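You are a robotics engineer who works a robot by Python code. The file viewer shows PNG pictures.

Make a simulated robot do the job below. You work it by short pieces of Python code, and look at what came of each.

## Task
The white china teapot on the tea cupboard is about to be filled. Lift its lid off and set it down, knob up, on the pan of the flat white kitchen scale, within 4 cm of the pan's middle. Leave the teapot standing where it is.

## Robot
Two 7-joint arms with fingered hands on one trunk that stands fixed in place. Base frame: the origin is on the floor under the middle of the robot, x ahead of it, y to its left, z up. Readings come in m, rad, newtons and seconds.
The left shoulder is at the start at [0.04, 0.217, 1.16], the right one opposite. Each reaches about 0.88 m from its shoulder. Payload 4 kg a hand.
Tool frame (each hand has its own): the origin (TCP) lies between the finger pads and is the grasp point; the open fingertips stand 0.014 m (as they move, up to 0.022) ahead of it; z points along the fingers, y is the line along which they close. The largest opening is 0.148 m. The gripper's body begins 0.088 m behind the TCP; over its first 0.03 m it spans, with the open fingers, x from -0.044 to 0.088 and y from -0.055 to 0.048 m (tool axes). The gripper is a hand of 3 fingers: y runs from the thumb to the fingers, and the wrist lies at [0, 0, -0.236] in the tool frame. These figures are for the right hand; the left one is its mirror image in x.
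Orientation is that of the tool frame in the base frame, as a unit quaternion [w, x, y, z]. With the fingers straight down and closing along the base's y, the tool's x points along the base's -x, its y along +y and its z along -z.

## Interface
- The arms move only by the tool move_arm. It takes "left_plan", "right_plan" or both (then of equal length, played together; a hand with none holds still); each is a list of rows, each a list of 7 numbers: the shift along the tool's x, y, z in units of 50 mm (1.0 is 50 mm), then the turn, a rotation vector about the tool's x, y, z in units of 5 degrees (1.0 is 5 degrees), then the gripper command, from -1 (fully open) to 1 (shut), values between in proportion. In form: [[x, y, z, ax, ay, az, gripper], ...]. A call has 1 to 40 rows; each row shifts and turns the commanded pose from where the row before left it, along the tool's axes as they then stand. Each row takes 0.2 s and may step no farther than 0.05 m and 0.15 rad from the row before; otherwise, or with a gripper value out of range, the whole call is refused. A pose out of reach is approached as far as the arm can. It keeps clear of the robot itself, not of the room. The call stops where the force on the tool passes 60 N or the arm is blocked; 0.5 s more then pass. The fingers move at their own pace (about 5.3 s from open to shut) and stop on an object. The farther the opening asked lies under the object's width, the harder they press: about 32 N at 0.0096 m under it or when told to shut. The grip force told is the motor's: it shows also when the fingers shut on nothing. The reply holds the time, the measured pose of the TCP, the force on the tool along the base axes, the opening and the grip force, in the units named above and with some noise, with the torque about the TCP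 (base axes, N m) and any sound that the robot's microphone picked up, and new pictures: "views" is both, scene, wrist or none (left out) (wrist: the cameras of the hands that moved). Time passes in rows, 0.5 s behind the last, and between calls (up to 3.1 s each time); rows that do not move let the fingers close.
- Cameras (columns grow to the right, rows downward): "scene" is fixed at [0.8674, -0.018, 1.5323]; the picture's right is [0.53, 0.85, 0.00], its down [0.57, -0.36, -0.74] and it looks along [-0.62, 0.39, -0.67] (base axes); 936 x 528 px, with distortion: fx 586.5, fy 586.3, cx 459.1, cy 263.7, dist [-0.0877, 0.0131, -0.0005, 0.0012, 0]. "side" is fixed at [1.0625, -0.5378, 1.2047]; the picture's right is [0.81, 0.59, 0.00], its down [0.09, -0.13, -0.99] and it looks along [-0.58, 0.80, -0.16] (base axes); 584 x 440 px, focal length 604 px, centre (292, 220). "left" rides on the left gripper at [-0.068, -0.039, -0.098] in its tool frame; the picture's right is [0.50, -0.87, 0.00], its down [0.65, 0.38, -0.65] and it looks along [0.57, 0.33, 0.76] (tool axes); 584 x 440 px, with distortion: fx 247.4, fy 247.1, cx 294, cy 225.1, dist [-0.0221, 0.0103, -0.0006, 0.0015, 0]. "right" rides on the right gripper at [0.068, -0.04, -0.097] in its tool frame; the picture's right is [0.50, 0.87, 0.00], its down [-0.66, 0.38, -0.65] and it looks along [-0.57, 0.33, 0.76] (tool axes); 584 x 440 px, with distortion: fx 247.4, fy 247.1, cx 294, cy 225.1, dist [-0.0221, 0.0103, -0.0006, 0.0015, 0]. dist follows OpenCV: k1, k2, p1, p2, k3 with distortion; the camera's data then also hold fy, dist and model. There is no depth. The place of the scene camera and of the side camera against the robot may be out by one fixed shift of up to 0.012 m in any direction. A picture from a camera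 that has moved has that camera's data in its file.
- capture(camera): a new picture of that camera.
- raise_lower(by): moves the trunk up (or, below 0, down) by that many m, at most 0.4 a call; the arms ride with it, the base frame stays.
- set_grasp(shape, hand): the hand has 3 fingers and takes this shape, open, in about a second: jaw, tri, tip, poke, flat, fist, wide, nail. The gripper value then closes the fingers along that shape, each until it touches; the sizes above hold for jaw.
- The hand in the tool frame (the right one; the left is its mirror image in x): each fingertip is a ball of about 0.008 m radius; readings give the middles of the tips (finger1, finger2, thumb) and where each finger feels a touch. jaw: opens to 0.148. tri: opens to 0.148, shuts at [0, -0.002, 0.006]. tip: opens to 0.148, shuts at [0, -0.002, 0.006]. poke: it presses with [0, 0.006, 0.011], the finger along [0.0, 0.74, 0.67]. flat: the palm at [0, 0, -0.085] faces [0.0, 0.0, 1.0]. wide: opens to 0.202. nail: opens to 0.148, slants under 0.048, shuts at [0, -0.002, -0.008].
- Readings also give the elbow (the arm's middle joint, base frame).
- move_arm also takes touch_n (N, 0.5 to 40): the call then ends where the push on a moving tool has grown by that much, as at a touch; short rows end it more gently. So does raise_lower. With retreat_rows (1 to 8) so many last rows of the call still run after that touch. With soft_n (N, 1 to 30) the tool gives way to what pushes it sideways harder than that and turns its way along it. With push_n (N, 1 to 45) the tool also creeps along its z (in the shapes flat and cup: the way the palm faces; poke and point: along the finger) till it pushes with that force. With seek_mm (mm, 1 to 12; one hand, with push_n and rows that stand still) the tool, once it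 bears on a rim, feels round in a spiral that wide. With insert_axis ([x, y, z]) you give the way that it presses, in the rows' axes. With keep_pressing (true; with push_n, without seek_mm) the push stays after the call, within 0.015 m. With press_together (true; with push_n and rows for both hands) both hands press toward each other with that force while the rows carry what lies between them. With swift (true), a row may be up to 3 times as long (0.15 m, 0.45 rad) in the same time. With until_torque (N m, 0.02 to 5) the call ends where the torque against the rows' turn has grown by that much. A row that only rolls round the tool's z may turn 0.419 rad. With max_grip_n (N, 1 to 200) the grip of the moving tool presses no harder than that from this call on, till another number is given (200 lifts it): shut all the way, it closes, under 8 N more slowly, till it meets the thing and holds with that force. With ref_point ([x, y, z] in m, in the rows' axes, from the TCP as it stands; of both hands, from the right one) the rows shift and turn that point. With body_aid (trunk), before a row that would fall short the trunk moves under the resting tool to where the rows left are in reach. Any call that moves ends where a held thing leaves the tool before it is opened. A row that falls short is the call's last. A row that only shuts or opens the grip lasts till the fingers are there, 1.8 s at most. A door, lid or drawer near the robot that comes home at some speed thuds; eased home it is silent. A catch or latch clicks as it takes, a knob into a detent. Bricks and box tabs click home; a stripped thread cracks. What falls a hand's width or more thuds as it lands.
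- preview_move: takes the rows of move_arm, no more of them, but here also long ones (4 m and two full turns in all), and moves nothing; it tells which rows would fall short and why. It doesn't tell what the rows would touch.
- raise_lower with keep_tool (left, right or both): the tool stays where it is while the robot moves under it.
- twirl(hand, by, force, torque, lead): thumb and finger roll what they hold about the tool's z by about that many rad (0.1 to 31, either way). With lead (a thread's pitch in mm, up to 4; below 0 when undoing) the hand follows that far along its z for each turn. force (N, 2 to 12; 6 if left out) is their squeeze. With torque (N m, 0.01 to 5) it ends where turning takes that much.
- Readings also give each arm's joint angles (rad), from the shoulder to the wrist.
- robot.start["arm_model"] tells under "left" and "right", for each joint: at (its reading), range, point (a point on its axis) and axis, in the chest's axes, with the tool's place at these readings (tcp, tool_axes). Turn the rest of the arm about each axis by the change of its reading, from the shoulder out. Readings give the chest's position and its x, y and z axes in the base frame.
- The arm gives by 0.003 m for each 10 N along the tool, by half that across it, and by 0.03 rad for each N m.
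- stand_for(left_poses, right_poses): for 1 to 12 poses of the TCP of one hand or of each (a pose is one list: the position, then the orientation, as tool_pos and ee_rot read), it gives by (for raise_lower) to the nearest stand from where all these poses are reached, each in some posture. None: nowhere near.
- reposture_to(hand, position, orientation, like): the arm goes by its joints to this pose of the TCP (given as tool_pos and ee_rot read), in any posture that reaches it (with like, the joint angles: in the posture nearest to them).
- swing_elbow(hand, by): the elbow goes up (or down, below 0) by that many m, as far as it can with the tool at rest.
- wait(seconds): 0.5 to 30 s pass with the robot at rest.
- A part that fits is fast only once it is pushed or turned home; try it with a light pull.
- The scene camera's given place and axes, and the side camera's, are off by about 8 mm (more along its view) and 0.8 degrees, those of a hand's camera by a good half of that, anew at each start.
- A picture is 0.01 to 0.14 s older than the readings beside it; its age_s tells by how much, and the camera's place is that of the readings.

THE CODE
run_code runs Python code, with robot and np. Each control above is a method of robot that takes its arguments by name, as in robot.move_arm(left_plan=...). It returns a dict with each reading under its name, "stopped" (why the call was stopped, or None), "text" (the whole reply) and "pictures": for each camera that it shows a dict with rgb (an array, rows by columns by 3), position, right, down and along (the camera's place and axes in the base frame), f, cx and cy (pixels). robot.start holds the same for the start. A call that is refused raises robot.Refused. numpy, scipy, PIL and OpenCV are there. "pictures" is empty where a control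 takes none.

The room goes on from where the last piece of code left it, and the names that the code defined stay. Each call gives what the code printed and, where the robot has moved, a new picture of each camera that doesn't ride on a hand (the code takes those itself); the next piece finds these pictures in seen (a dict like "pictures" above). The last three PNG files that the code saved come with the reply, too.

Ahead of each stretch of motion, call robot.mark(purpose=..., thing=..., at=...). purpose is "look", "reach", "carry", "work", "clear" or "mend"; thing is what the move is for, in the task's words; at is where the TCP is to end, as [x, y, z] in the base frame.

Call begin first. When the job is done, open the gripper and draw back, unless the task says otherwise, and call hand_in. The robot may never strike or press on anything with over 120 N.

Request:
begin()

```text
The code runs in /workdir/runs/start0.
time_s: 0.0
left_tool_pos: [0.3437, 0.4278, 1.0769]
left_ee_rot: [0.001, -0.001, 1.0, 0.0]
left_force: [-0.3, -0.5, -0.3]
left_moment: [0.02, 0.0, 0.02]
left_grip_width: 0.1477
left_gripper_force: 0.1
left_shape: jaw
left_fingertips: [[-0.071, 0.0411, 0.0069], [0.0708, 0.0412, 0.0055], [-0.0003, -0.0822, 0.0056]]
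left_joint angles: [-0.077, 2.068, 0.194, 2.033, -1.614, 1.731, -1.604]
left_elbow: [0.0806, 0.5386, 1.3352]
right_tool_pos: [0.3783, 0.0614, 1.1023]
right_ee_rot: [-0.001, 0.001, 1.0, 0.0]
right_force: [-1.2, 0.0, -0.3]
right_moment: [0.0, 0.02, 0.02]
right_grip_width: 0.1479
right_gripper_force: 0.1
right_shape: jaw
right_fingertips: [[0.0712, 0.0416, 0.0063], [-0.0708, 0.0412, 0.0058], [0.0004, -0.0821, 0.0057]]
right_joint angles: [1.881, 0.072, -1.346, 1.726, -1.991, 2.187, 2.525]
right_elbow: [0.3877, -0.2142, 1.2802]
trunk travel left (down, up): [-0.331, 0.175]
chest position: [0.0032, 0.0027, 1.16]
chest axes: [[1.0, 0.0004, -0.0036], [-0.0004, 1.0, -0.0021], [0.0036, 0.0021, 1.0]]
at 0 s; pictures: scene, side
```

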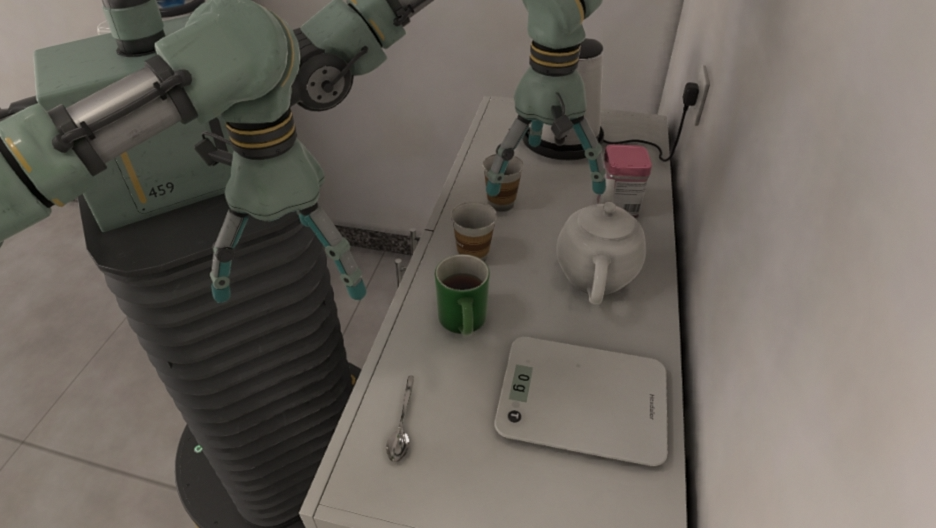

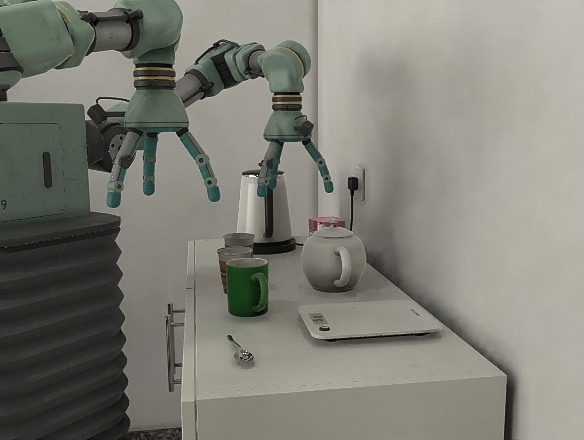

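```python
from PIL import Image
import cv2
print(robot.start.keys())
P={}
for c in ['scene','side','left','right']:
    r=robot.capture(camera=c)
    p=r['pictures'][c]; P[c]=p
    print(c,{k:(v if k!='rgb' else v.shape) for k,v in p.items()})
def crop(p,box,s,name):
    im=Image.fromarray(p['rgb']).crop(box); im=im.resize((im.width*s,im.height*s),Image.BICUBIC); im.save(name)
crop(P['scene'],(530,160,690,320),6,'a.png')
crop(P['side'],(280,200,400,310),8,'b.png')
Image.fromarray(np.hstack([P['left']['rgb'],P['right']['rgb']])).save('c.png')
print(robot.start['arm_model'])
```

```text
dict_keys(['stopped', 'text', 'time_s', 'left_tool_pos', 'left_ee_rot', 'left_force', 'left_moment', 'left_grip_width', 'left_gripper_force', 'left_shape', 'left_fingertips', 'left_joint angles', 'left_elbow', 'right_tool_pos', 'right_ee_rot', 'right_force', 'right_moment', 'right_grip_width', 'right_gripper_force', 'right_shape', 'right_fingertips', 'right_joint angles', 'right_elbow', 'trunk travel left (down, up)', 'chest position', 'chest axes', 'pictures', 'arm_model'])
scene {'position': array([ 0.8674, -0.018 ,  1.5323]), 'right': array([0.534 , 0.8455, 0.    ]), 'down': array([ 0.5702, -0.3601, -0.7383]), 'along': array([-0.6243,  0.3942, -0.6744]), 'f': 586.5, 'cx': 459.1, 'cy': 263.7, 'fy': 586.3, 'dist': array([-0.0877,  0.0131, -0.0005,  0.0012,  0.    ]), 'model': 'radial', 'age_s': 0.028, 'rgb': (528, 936, 3)}
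side {'position': array([ 1.0625, -0.5378,  1.2047]), 'right': array([0.8081, 0.5891, 0.    ]), 'down': array([ 0.0936, -0.1285, -0.9873]), 'along': array([-0.5816,  0.7978, -0.159 ]), 'f': 604.4, 'cx': 292.0, 'cy': 220.0, 'age_s': 0.037, 'rgb': (440, 584, 3)}
left {'position': array([0.4114, 0.3894, 1.1741]), 'right': array([-0.4991, -0.8665,  0.001 ]), 'down': array([-0.6549,  0.378 ,  0.6544]), 'along': array([-0.5674,  0.3259, -0.7562]), 'f': 247.4, 'cx': 294.0, 'cy': 225.1, 'fy': 247.1, 'dist': array([-0.0221,  0.0103, -0.0006,  0.0015,  0.    ]), 'model': 'radial', 'age_s': 0.044, 'rgb': (440, 584, 3)}
right {'position': array([0.308 , 0.0214, 1.1987]), 'right': array([-5.003e-01,  8.659e-01, -5.000e-04]), 'down': array([0.6564, 0.3797, 0.6519]), 'along': array([ 0.5646,  0.3258, -0.7583]), 'f': 247.4, 'cx': 294.0, 'cy': 225.1, 'fy': 247.1, 'dist': array([-0.0221,  0.0103, -0.0006,  0.0015,  0.    ]), 'model': 'radial', 'age_s': 0.022, 'rgb': (440, 584, 3)}
{'left': {'at': [-0.07645, 2.06769, 0.19321, 2.03261, -1.61408, 1.73172, -1.60361], 'range': [[-1.15192, 2.96706], [-0.40143, 2.56563], [-2.56563, 2.56563], [0.03491, 2.51327], [-2.86234, 2.86234], [-2.86234, 2.86234], [-3.00197, 3.00197]], 'point': [[0.0359, 0.144, 0.0013], [0.0359, 0.2141, 0.0014], [0.0397, 0.3103, 0.0537], [0.0783, 0.5321, 0.1786], [0.17, 0.5124, 0.1815], [0.3347, 0.423, 0.1577], [0.3351, 0.4232, 0.1027]], 'axis': [[0.0, -1.0, -0.0021], [0.9973, 0.0002, -0.0728], [-0.0347, -0.8781, -0.4772], [0.1286, 0.4696, -0.8734], [-0.8718, 0.4733, 0.1261], [-0.032, 0.8639, 0.5027], [-0.0063, -0.0032, 1.0]], 'slides': [False, False, False, False, False, False, False], 'tcp': [0.3362, 0.4237, -0.078], 'tool_axes': [[-1.0, -0.0006, -0.0063], [-0.0006, 1.0, 0.0032], [0.0063, 0.0032, -1.0]]}, 'right': {'at':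 [1.88077, 0.07138, -1.3453, 1.72578, -1.99107, 2.18672, 2.52462], 'range': [[-1.15192, 2.96706], [-0.40143, 2.56563], [-2.56563, 2.56563], [0.03491, 2.51327], [-2.86234, 2.86234], [-2.86234, 2.86234], [-3.00197, 3.00197]], 'point': [[0.0359, -0.1489, 0.0006], [0.0359, -0.219, 0.0005], [0.1398, -0.2269, 0.0342], [0.3823, -0.2161, 0.1199], [0.3972, -0.1274, 0.1467], [0.369, 0.0561, 0.1818], [0.3692, 0.0563, 0.1268]], 'axis': [[0.0, -1.0, -0.0021], [0.3085, 0.002, -0.9512], [0.9488, -0.0719, 0.3075], [-0.3158, -0.225, 0.9218], [-0.1494, 0.9711, 0.1859], [-0.7039, 0.5028, -0.5017], [0.0048, 0.0037, -1.0]], 'slides': [False, False, False, False, False, False, False], 'tcp': [0.3701, 0.057, -0.0539], 'tool_axes': [[-1.0, -0.0001, -0.0048], [-0.0001, 1.0, 0.0037], [0.0048, 0.0037, -1.0]]}}
at 0 s; pictures: a.png, b.png, c.png
```

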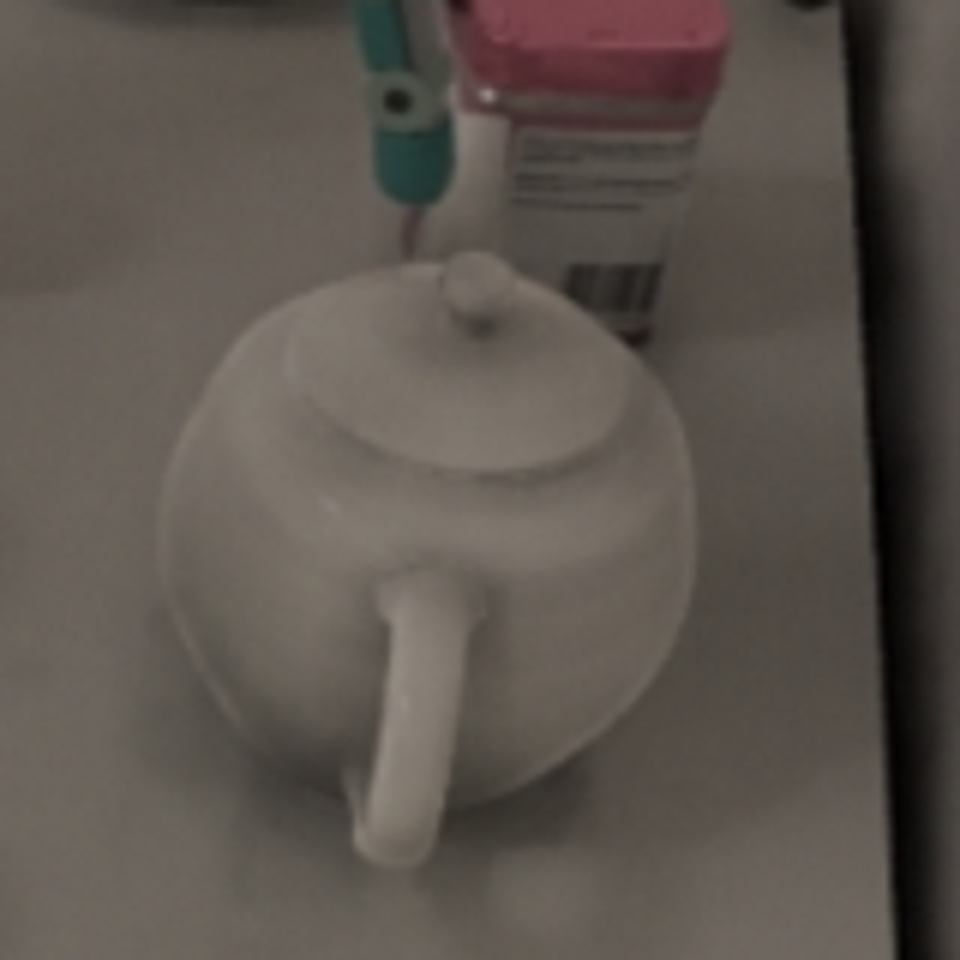

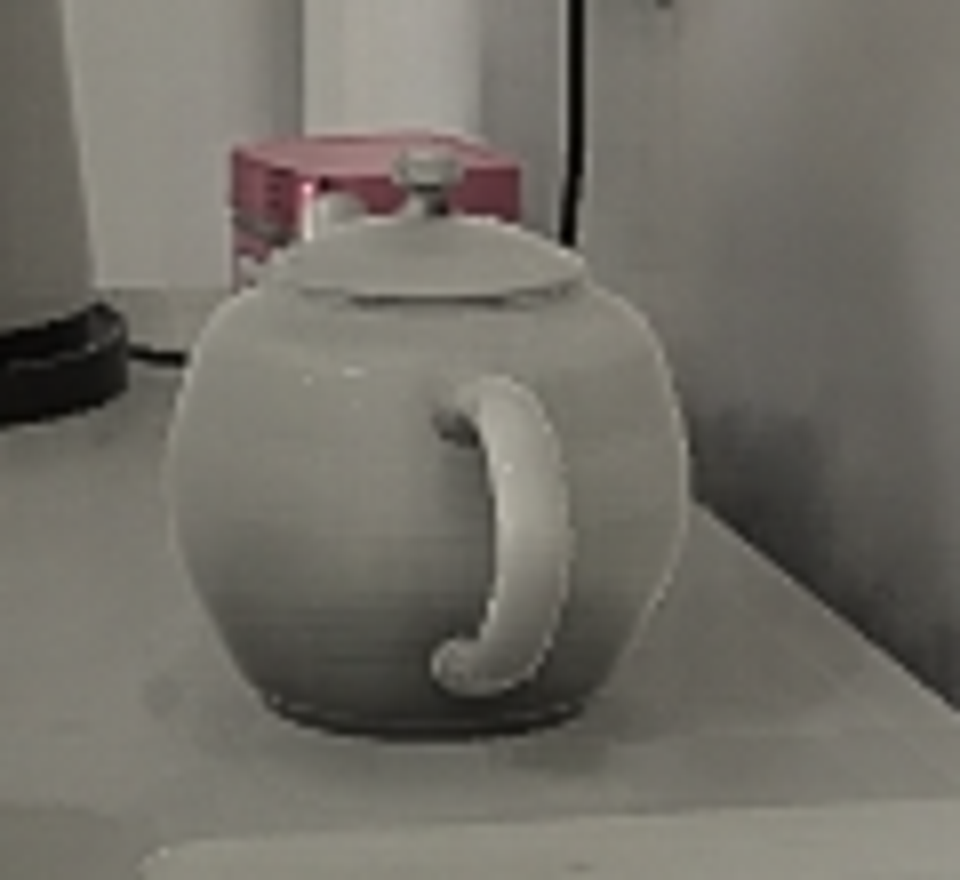

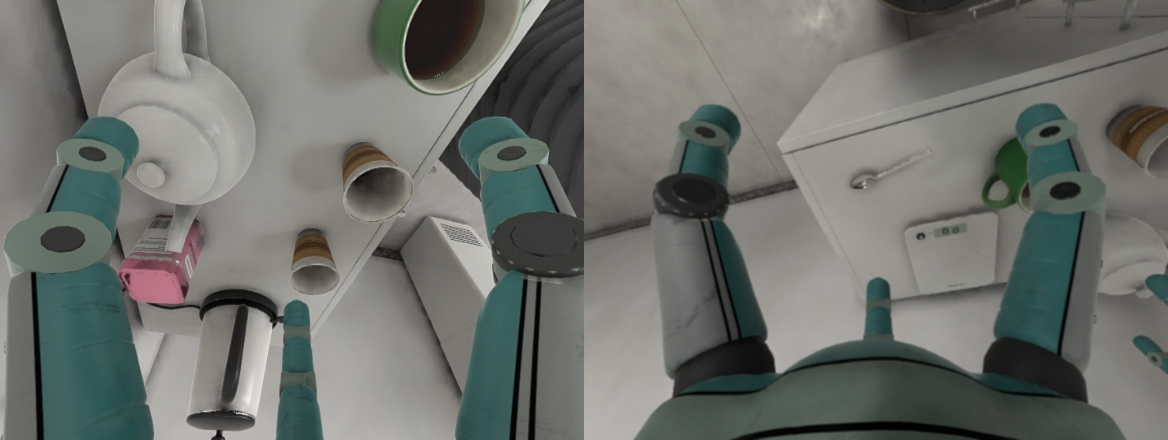

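```python
from scipy.spatial.transform import Rotation as Rot
def K(p): return np.array([[p['f'],0,p['cx']],[0,p.get('fy',p['f']),p['cy']],[0,0,1.]])
def Rm(p): return np.array([p['right'],p['down'],p['along']])
def ray(p,uv):
    d=p.get('dist',np.zeros(5))
    n=cv2.undistortPoints(np.array([[uv]],float),K(p),np.array(d,float))[0,0]
    v=Rm(p).T@np.array([n[0],n[1],1]); return np.array(p['position']),v/np.linalg.norm(v)
def proj(p,X):
    X=np.atleast_2d(X); c=(X-p['position'])@Rm(p).T
    return cv2.projectPoints(c.astype(float),np.zeros(3),np.zeros(3),K(p),np.array(p.get('dist',np.zeros(5)),float))[0][:,0]
def tri(obs):
    A=np.zeros((3,3));b=np.zeros(3);rs=[]
    for p,uv in obs:
        o,d=ray(p,uv);M=np.eye(3)-np.outer(d,d);A+=M;b+=M@o;rs.append((o,M))
    X=np.linalg.solve(A,b);return X,[round(float(np.linalg.norm(M@(X-o))),4) for o,M in rs]
def onz(p,uv,z):
    o,d=ray(p,uv);return o+d*(z-o[2])/d[2]
def RQ(q): return Rot.from_quat([q[1],q[2],q[3],q[0]])
np.set_printoptions(precision=4,suppress=True)
ks=[(P['scene'],(609.2,207.5)),(P['side'],(332.9,220.4)),(P['left'],(150,174))]
print(tri(ks),tri(ks[:2]),tri(ks[1:]),tri(ks[::2]))
S=robot.start
def tips(S,h): return RQ(S[h+'_ee_rot']).apply(np.array(S[h+'_fingertips']))+np.array(S[h+'_tool_pos'])
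for c,nm in (('scene','a.png'),('side','b.png')):
    s=3
    im=cv2.resize(P[c]['rgb'],None,fx=s,fy=s,interpolation=cv2.INTER_CUBIC)
    for h in ('left','right'):
        uv=proj(P[c],tips(S,h)); print(c,h,uv)
        for u in uv: cv2.circle(im,(int((u[0]+.5)*s),int((u[1]+.5)*s)),3,(255,0,0),-1)
    if c=='scene': im=im[100*s:330*s,190*s:660*s]
    else: im=im[140*s:380*s,90*s:460*s]
    Image.fromarray(im).save(nm)
crop(P['left'],(80,30,280,260),5,'c.png')
```

```text
(array([0.385 , 0.5462, 0.9975]), [0.008, 0.0037, 0.0057]) (array([0.38  , 0.5562, 0.9955]), [0.0049, 0.0049]) (array([0.385 , 0.538 , 0.9993]), [0.0007, 0.0007]) (array([0.3842, 0.5518, 0.9921]), [0.0065, 0.0065])
scene left [[585.3648 195.15  ]
 [522.0521 147.4634]
 [480.1351 197.0031]]
scene right [[293.656  229.1533]
 [341.4166 302.4358]
 [205.4301 305.4228]]
side left [[327.0067 191.24  ]
 [270.759  186.323 ]
 [260.259  194.082 ]]
side right [[146.6284 191.35  ]
 [211.0783 197.651 ]
 [110.4289 202.6152]]
at 0 s; pictures: a.png, b.png, c.png
```

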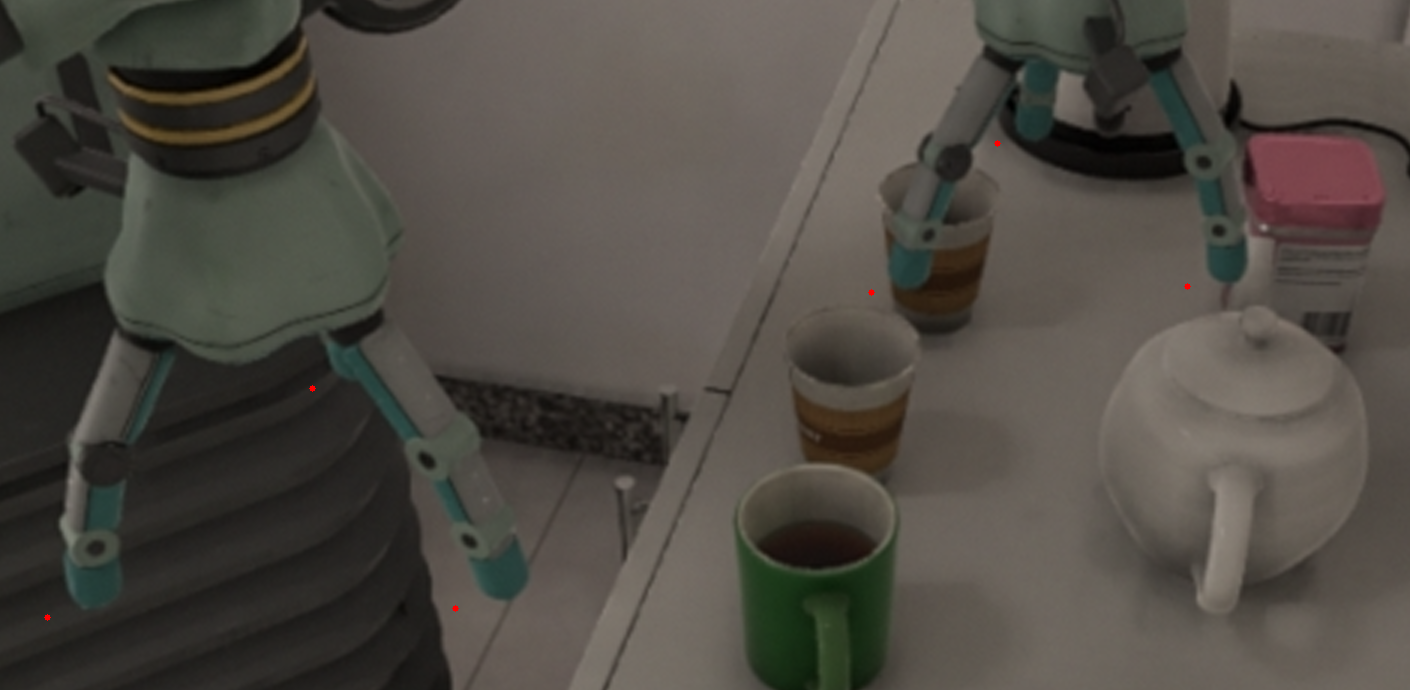

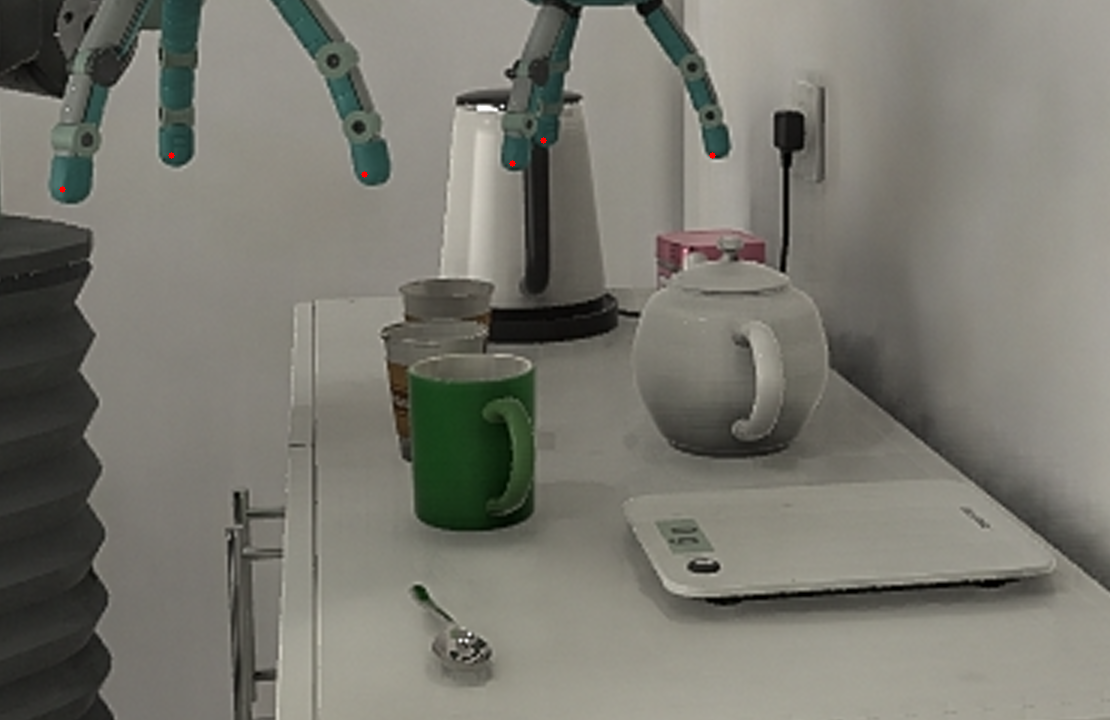

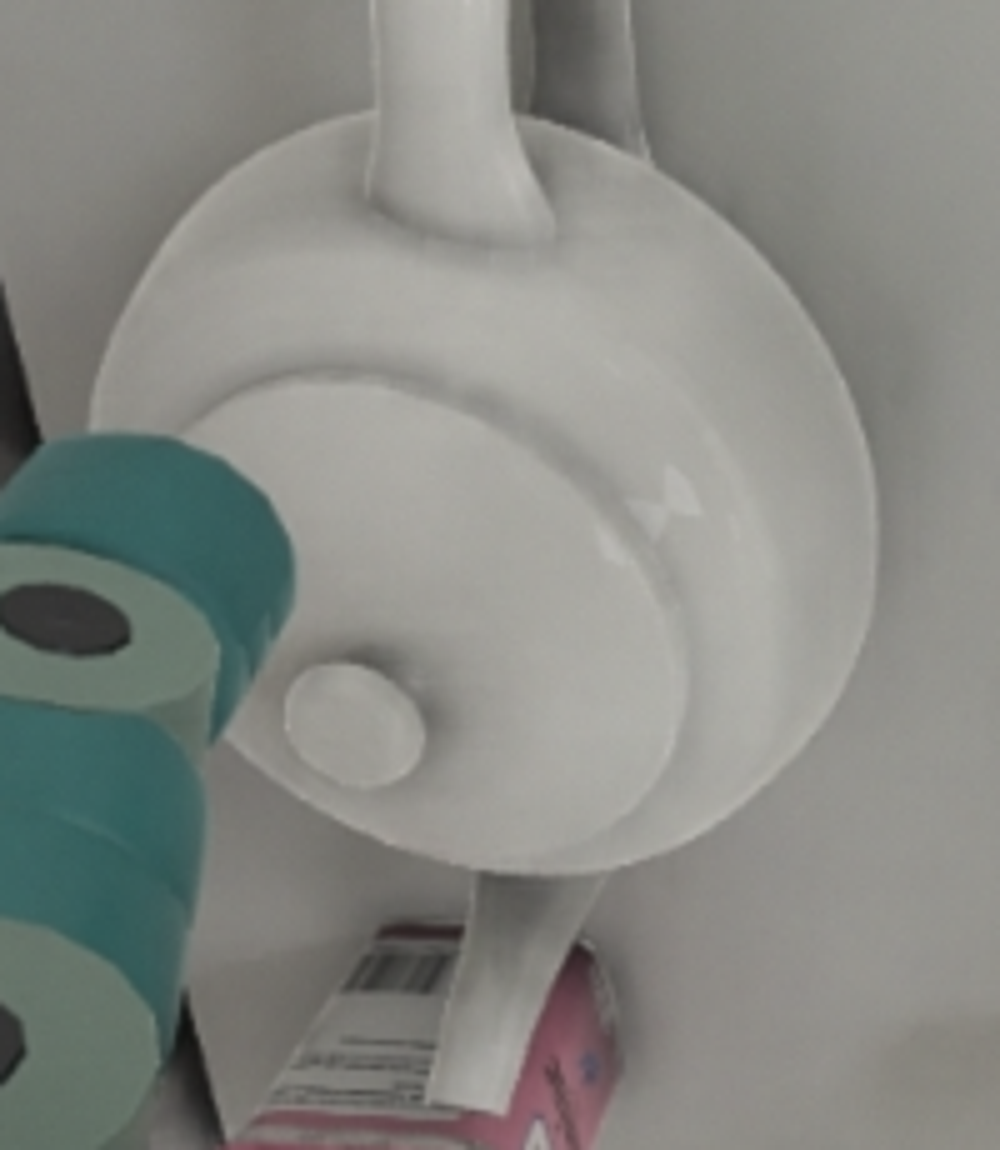

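```python
def avg(c,n=6):
    ps=[robot.capture(camera=c)['pictures'][c] for _ in range(n)]
    p=dict(ps[-1]); p['rgb']=np.mean([q['rgb'].astype(float) for q in ps],0).round().astype(np.uint8)
    for k in ('position','right','down','along'): p[k]=np.mean([q[k] for q in ps],0)
    return p
for c in P: P[c]=avg(c)
def tile(p,uv,r=20,s=8,marks=()):
    x0,y0=int(round(uv[0]))-r,int(round(uv[1]))-r
    im=np.array(Image.fromarray(p['rgb']).crop((x0,y0,x0+2*r,y0+2*r)).resize((2*r*s,2*r*s),Image.BICUBIC)).astype(float)
    lo,hi=np.percentile(im,0.5),np.percentile(im,99.8); im=np.clip((im-lo)/(hi-lo)*255,0,255).astype(np.uint8).copy()
    for x in range((x0//10+1)*10,x0+2*r,10):
        X=int((x-x0+.5)*s); cv2.line(im,(X,0),(X,8),(255,255,0),1); cv2.putText(im,str(x),(X-14,20),0,.4,(255,255,0),1)
        for y in range((y0//10+1)*10,y0+2*r,10): cv2.circle(im,(X,int((y-y0+.5)*s)),1,(255,255,0),-1)
    for y in range((y0//10+1)*10,y0+2*r,10):
        Y=int((y-y0+.5)*s); cv2.line(im,(0,Y),(8,Y),(255,255,0),1); cv2.putText(im,str(y),(9,Y+4),0,.4,(255,255,0),1)
    for m in marks: cv2.circle(im,(int((m[0]-x0+.5)*s),int((m[1]-y0+.5)*s)),1,(255,0,0),-1)
    return im
def sheet(p,uvs,name,n=3,**k):
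    ts=[tile(p,u,**k) for u in uvs]
    while len(ts)%n: ts.append(ts[0]*0)
    Image.fromarray(np.vstack([np.hstack(ts[i:i+n]) for i in range(0,len(ts),n)])).save(name)
sheet(P['scene'],[(598,187),(534,140),(493,189),(306,219),(357,291),(221,294)],'a.png',s=10)
sheet(P['side'],[(328,187),(271,184),(261,192),(148,190),(213,196),(113,201)],'b.png',s=10)
crop(P['right'],(180,60,584,330),4,'c.png')
```

```text
at 0 s; pictures: a.png, b.png, c.png
```

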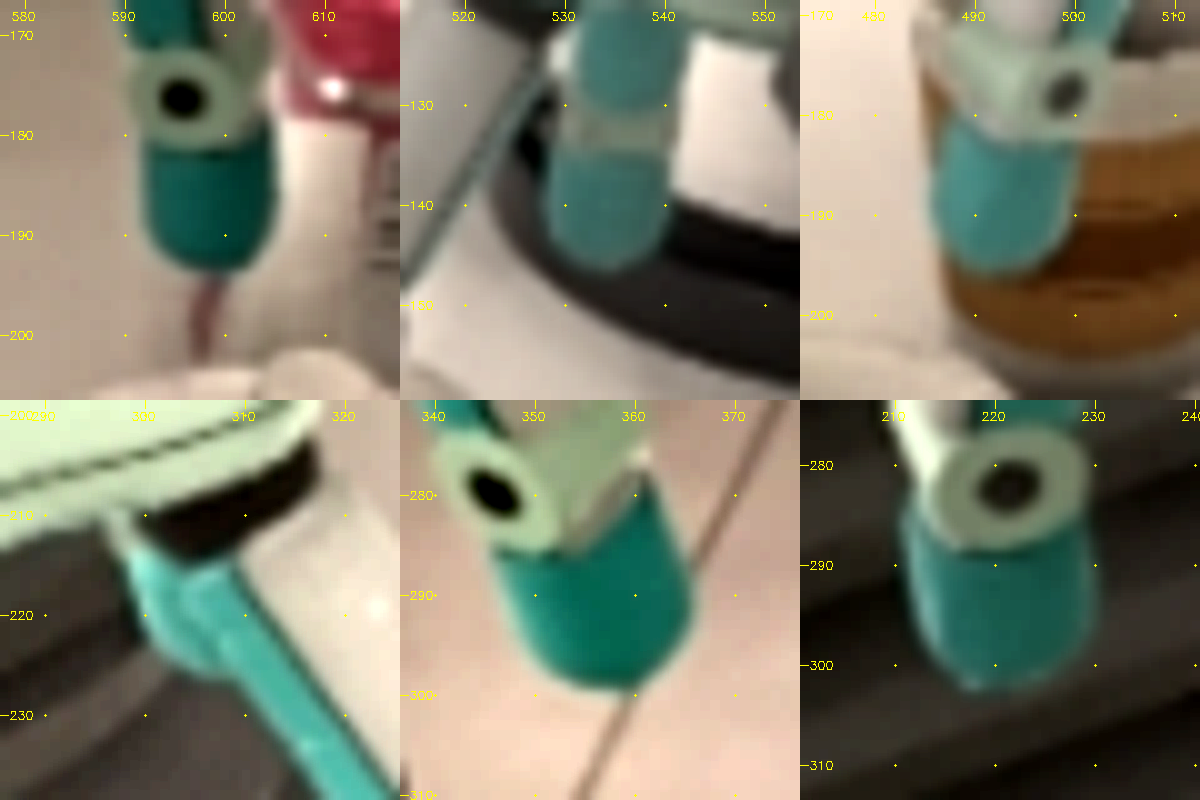

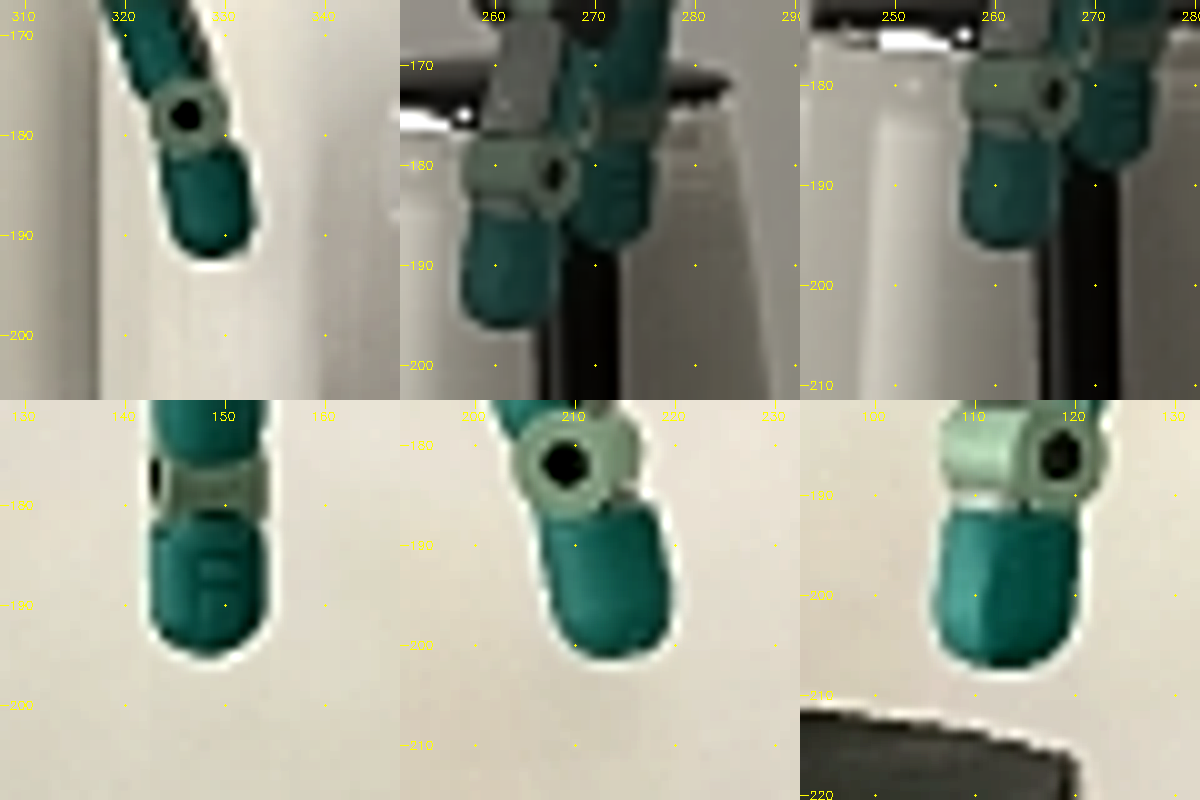

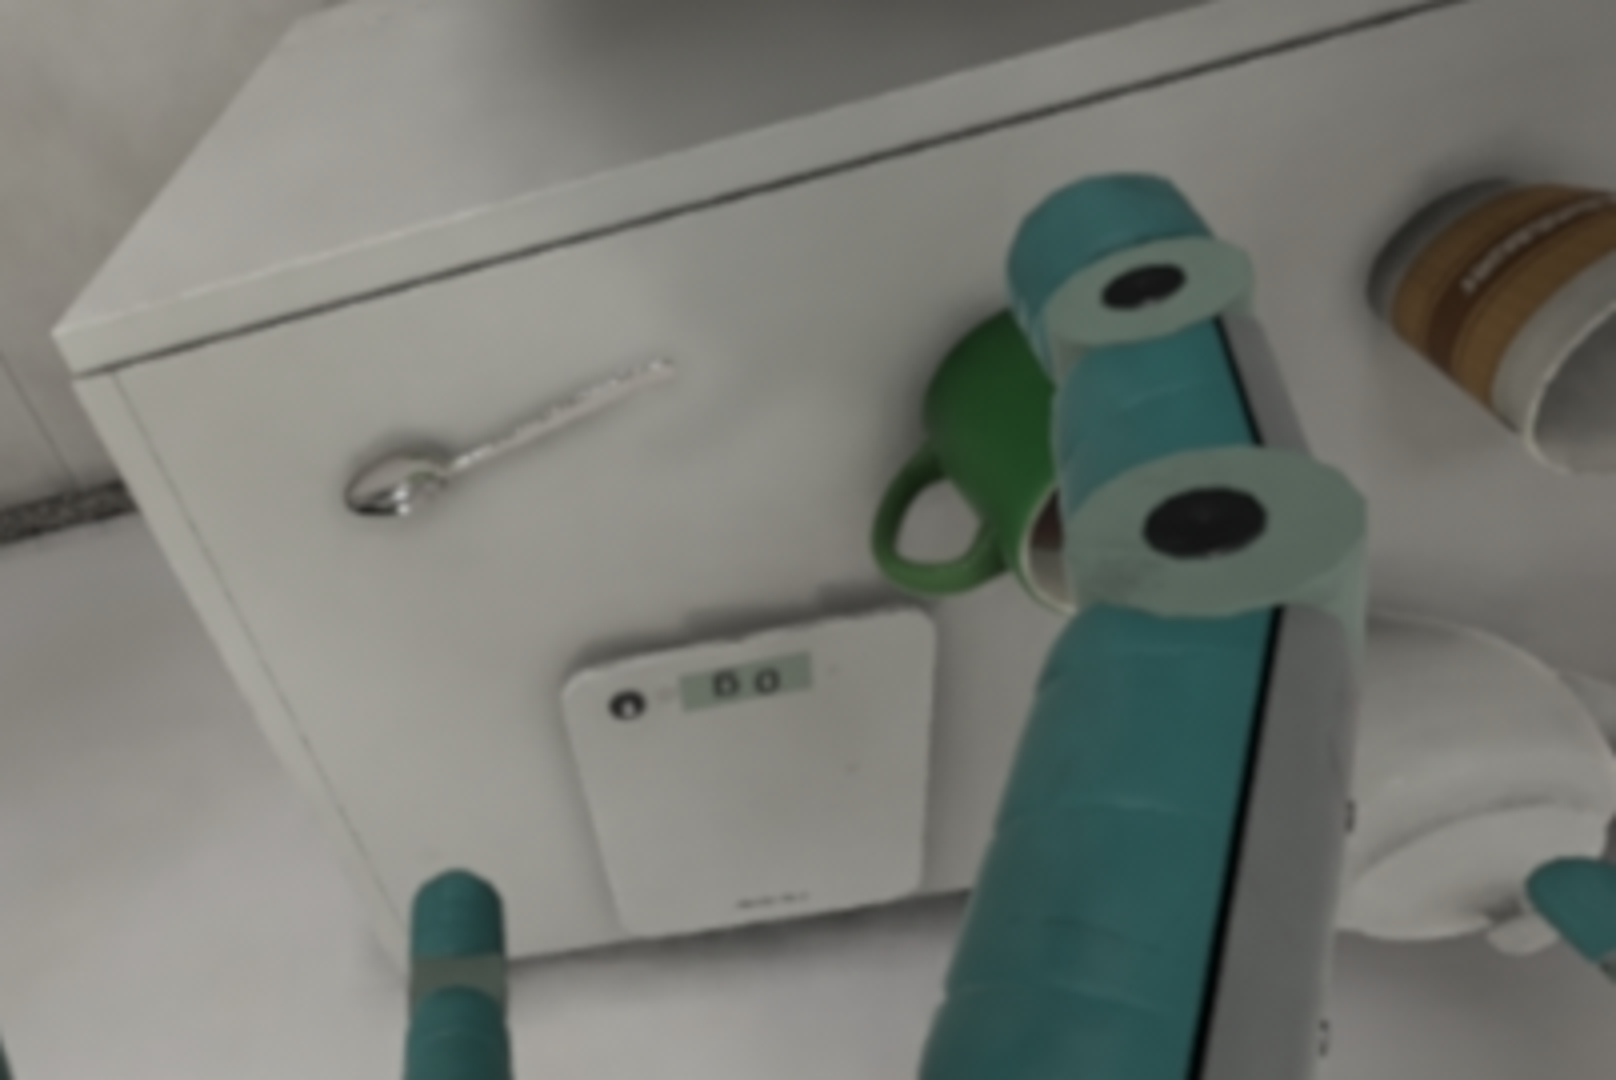

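```python
Image.fromarray(tile(P['scene'],(580,400),r=100,s=6)).save('a.png')
Image.fromarray(tile(P['side'],(370,320),r=80,s=8)[300:900]).save('b.png')
crop(P['left'],(0,0,584,440),2,'c.png')
```

```text
at 0 s; pictures: a.png, b.png, c.png
```

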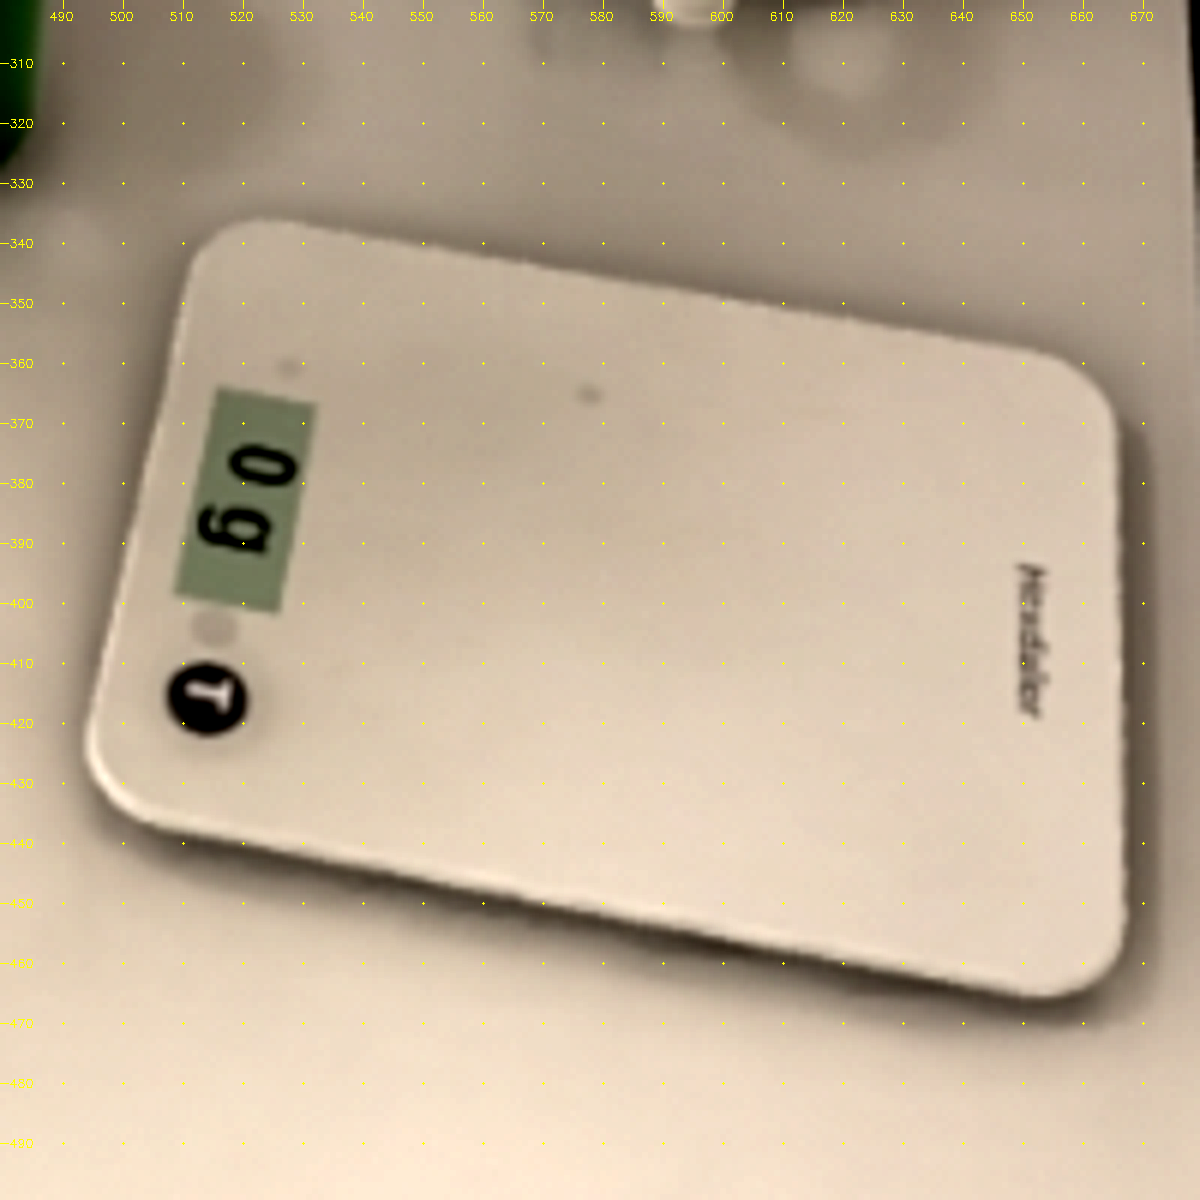

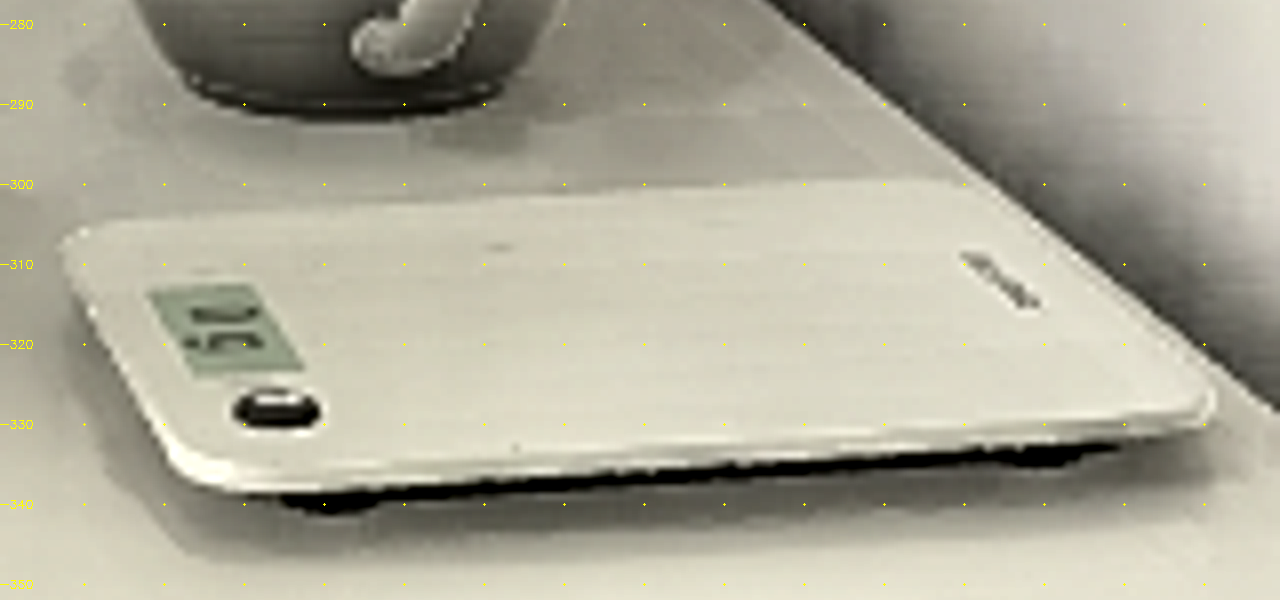

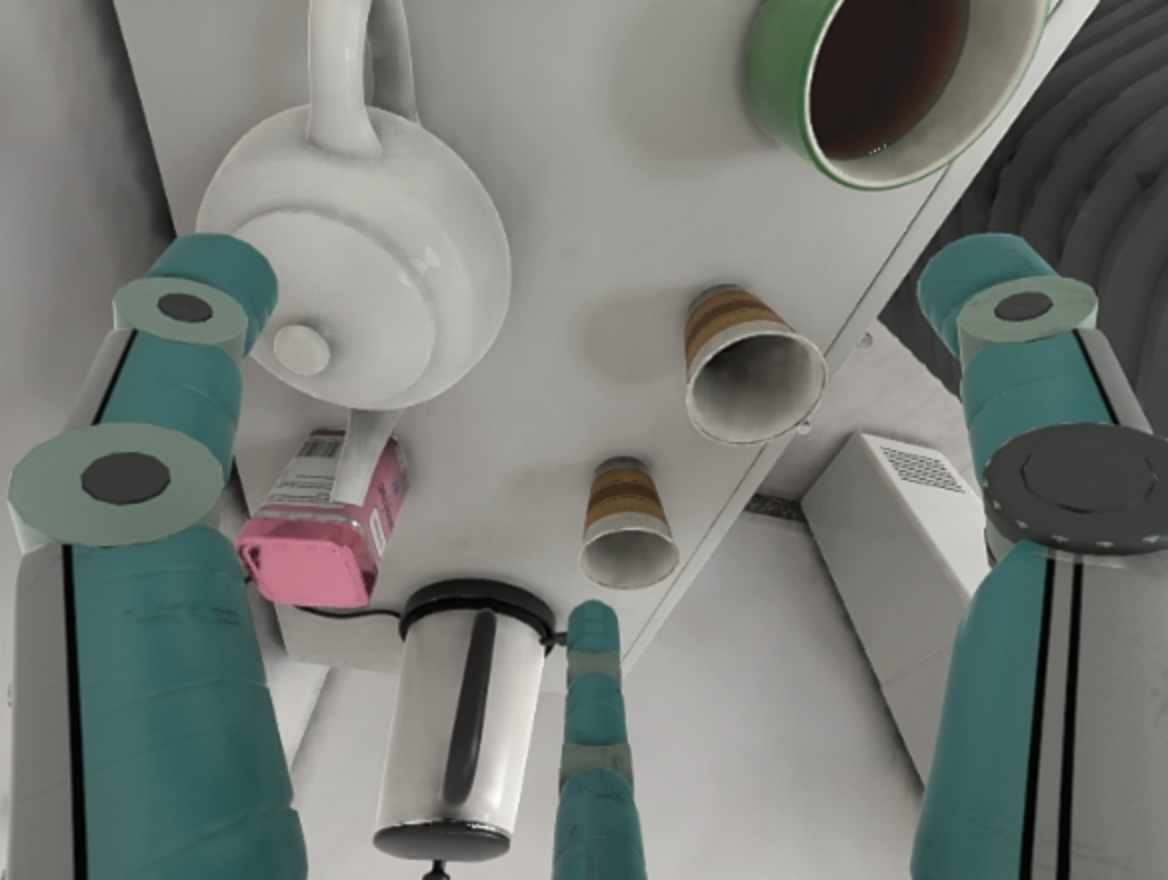

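```python
from scipy.optimize import least_squares
S=robot.capture(camera='side')
TL,TR=tips(robot.start,'left'),tips(robot.start,'right')
known=[('scene',TL[0],(598.6,187.3),.7),('scene',TL[1],(534.2,140.4),.7),('scene',TL[2],(492.5,189),.7),
('scene',TR[0],(307,218.7),1.5),('scene',TR[1],(356.8,291),.7),('scene',TR[2],(220.7,293.7),.7),
('side',TL[0],(328.6,188.2),.7),('side',TL[1],(271.3,184.4),.7),('side',TL[2],(261.1,192),.7),
('side',TR[0],(148.2,189.6),.7),('side',TR[1],(213.6,195.7),.7),('side',TR[2],(112.8,201),.7),
('left',TL[1],(296.2,312),2),('right',TR[1],(294,288.7),2)]
for c,X,uv,s in known[-2:]: print(proj(P[c],X),uv)
print(proj(P['left'],TL),proj(P['right'],TR),proj(P['right'],TL))
F={'dTL':dict(scene=(515.7,364),side=(308.1,313.2),right=(381.5,222.3)),
'dTR':dict(scene=(532.2,367),side=(320.9,312.5),right=(382.5,231.8)),
'dBR':dict(scene=(526,401.7),side=(327.5,323.3),right=(350.5,237.5)),
'dBL':dict(scene=(508.3,398.5),side=(314.1,324),right=(349.3,228.3)),
'spot':dict(scene=(577.7,365.2),side=(351.8,307.9),right=(392.5,251.5)),
'logo':dict(scene=(651.3,406),side=(414.6,312.1),right=(372.5,284.5)),
'knob':dict(scene=(609.2,207.5),side=(332.9,220.4),left=(150.5,174.5),right=(560.3,293.3)),
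'cup1':dict(scene=(473.8,215.2),side=(234.2,249.5),left=(377.3,192)),
'cup2':dict(scene=(502.5,163.5),side=(238.5,235.2),left=(314.3,279.5))}
cams=['scene','side','left','right']
def corr(p,d):
    q=dict(p); R=Rm(p); q['position']=p['position']+R.T@d[:3]
    R2=Rot.from_rotvec(d[3:6]).as_matrix()@R; q['right'],q['down'],q['along']=R2; return q
names=list(F)
X0=np.array([tri([(P[c],u) for c,u in F[n].items()])[0] for n in names])
def res(x):
    D=x[:24].reshape(4,6);X=x[24:].reshape(-1,3)
    C={c:corr(P[c],D[i]) for i,c in enumerate(cams)};r=[]
    for c,Xk,uv,s in known: r+=list((proj(C[c],Xk)[0]-uv)/s)
    for n,Xi in zip(names,X):
        for c,uv in F[n].items(): r+=list((proj(C[c],Xi)[0]-uv)/(1.5 if 'cup' in n else .6))
    for i in range(4):
        r+=list(D[i,:3]/(.01 if i<2 else .003))+list(D[i,3:]/(.012 if i<2 else .006))
    return np.array(r)
o=least_squares(res,np.r_[np.zeros(24),X0.ravel()],loss='soft_l1')
D=o.x[:24].reshape(4,6);print(D);X=dict(zip(names,o.x[24:].reshape(-1,3)));print(X);print(o.fun.round(1))
C={c:corr(P[c],D[i]) for i,c in enumerate(cams)}
```

```text
[[294.3128 297.4316]] (296.2, 312)
[[293.5141 301.1987]] (294, 288.7)
[[125.8539 129.7956]
 [294.3128 297.4316]
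 [466.806  128.9234]] [[462.6269 139.1622]
 [293.5141 301.1987]
 [125.0463 137.8369]] [[565.0138 351.054 ]
 [767.5647 298.8117]
 [584.3869 295.1823]]
[[-0.0122  0.0078 -0.0015  0.0048  0.0055  0.0067]
 [-0.0087  0.0017  0.0021  0.0023 -0.0052 -0.007 ]
 [-0.0003 -0.0082  0.0046 -0.0017 -0.0003 -0.0034]
 [-0.      0.0076 -0.0022  0.0032 -0.0036 -0.0033]]
{'dTL': array([0.479 , 0.3023, 0.8701]), 'dTR': array([0.4951, 0.3192, 0.87  ]), 'dBR': array([0.5362, 0.2776, 0.8697]), 'dBL': array([0.5195, 0.2612, 0.8696]), 'spot': array([0.5257, 0.3755, 0.869 ]), 'logo': array([0.63  , 0.4153, 0.8691]), 'knob': array([0.388 , 0.5313, 0.9951]), 'cup1': array([0.2418, 0.3834, 0.9415]), 'cup2': array([0.1396, 0.5119, 0.9411])}
[-0.8  0.4  0.  -0.5  0.7 -0.5  0.5  0.1 -0.4  0.4  0.1 -0.4 -0.8  0.7
  0.2 -0.3  0.5 -0.1  0.   0.2 -0.2 -0.2 -0.1  0.2 -0.6 -0.5 -0.6  0.4
  0.1  0.7 -0.5 -0.2  0.5  0.2  0.3  0.3 -0.3 -0.4  0.  -0.3 -0.3  0.1
  0.4 -0.2  0.2 -0.1  0.2 -0.1 -0.2  0.2 -0.2  0.1 -0.2  0.2  0.2 -0.2
  0.3 -0.  -0.1 -0.5  0.3  0.4 -0.4  0.2  0.1 -0.5  0.3  0.2  0.2 -0.1
 -0.   0.1 -0.2  0.5  0.6 -0.1  0.1  0.3 -0.   0.1 -0.2 -0.2 -0.1 -0.
 -1.2  0.8 -0.1  0.4  0.5  0.6 -0.9  0.2  0.2  0.2 -0.4 -0.6 -0.1 -2.7
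  1.5 -0.3 -0.1 -0.6 -0.   2.5 -0.7  0.5 -0.6 -0.6]
at 0 s; pictures: none, as the robot has not moved
```

```python
zs=0.8693
def inter(a,b,c,d):
    A=np.array([b[:2]-a[:2],c[:2]-d[:2]]).T;t=np.linalg.solve(A,c[:2]-a[:2]);return a+(b-a)*t[0]
E=[[(530,336.6),(650,357.6)],[(665.8,375),(667,448)],[(645,463.5),(510,436.5)],[(495,418),(510.3,348)]]
E=[[onz(C['scene'],u,zs) for u in e] for e in E]
cs=np.array([inter(*E[i],*E[(i+1)%4]) for i in range(4)]);print(cs,cs.mean(0),np.linalg.norm(cs-np.roll(cs,1,0),axis=1))
print('back edge',onz(C['scene'],(686,500),.85),onz(C['scene'],(671,170),.85))
print('front edge',onz(C['scene'],(302,514),.85),onz(C['scene'],(484,97),.85))
print(proj(C['left'],TL))
Image.fromarray(tile(P['side'],(333,230),r=28,s=18)).save('a.png')
Image.fromarray(tile(P['scene'],(607,220),r=36,s=14)).save('b.png')
im=cv2.resize(P['left']['rgb'],None,fx=2,fy=2,interpolation=cv2.INTER_CUBIC)
def sph(c,r):
    g=np.random.randn(3000,3);return c+r*g/np.linalg.norm(g,axis=1)[:,None]
def hull(im,p,pts,s,col=(255,0,0),off=(0,0)):
    uv=((proj(p,pts)-off+.5)*s).astype(np.int32);cv2.polylines(im,[cv2.convexHull(uv)],True,col,1)
def circ(c,r):
    a=np.linspace(0,2*np.pi,90);return c+r*np.c_[np.cos(a),np.sin(a),0*a]
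for t in TL: hull(im,C['left'],sph(t,.008),2)
hull(im,C['left'],circ(X['knob'],.0088),2)
hull(im,C['left'],circ(X['knob']-[0,0,.028],.042),2)
Image.fromarray(im).save('c.png')
```

```text
[[0.5861 0.4875 0.8693]
 [0.7061 0.3671 0.8693]
 [0.5507 0.2133 0.8693]
 [0.4307 0.3328 0.8693]] [0.5684 0.3502 0.8693] [0.2192 0.17   0.2186 0.1693]
back edge [0.7446 0.3669 0.85  ] [0.2292 0.8858 0.85  ]
front edge [ 0.5159 -0.0327  0.85  ] [-0.2456  0.7308  0.85  ]
[[118.3083 146.6919]
 [294.9325 311.0493]
 [475.2648 144.8522]]
at 0 s; pictures: a.png, b.png, c.png
```

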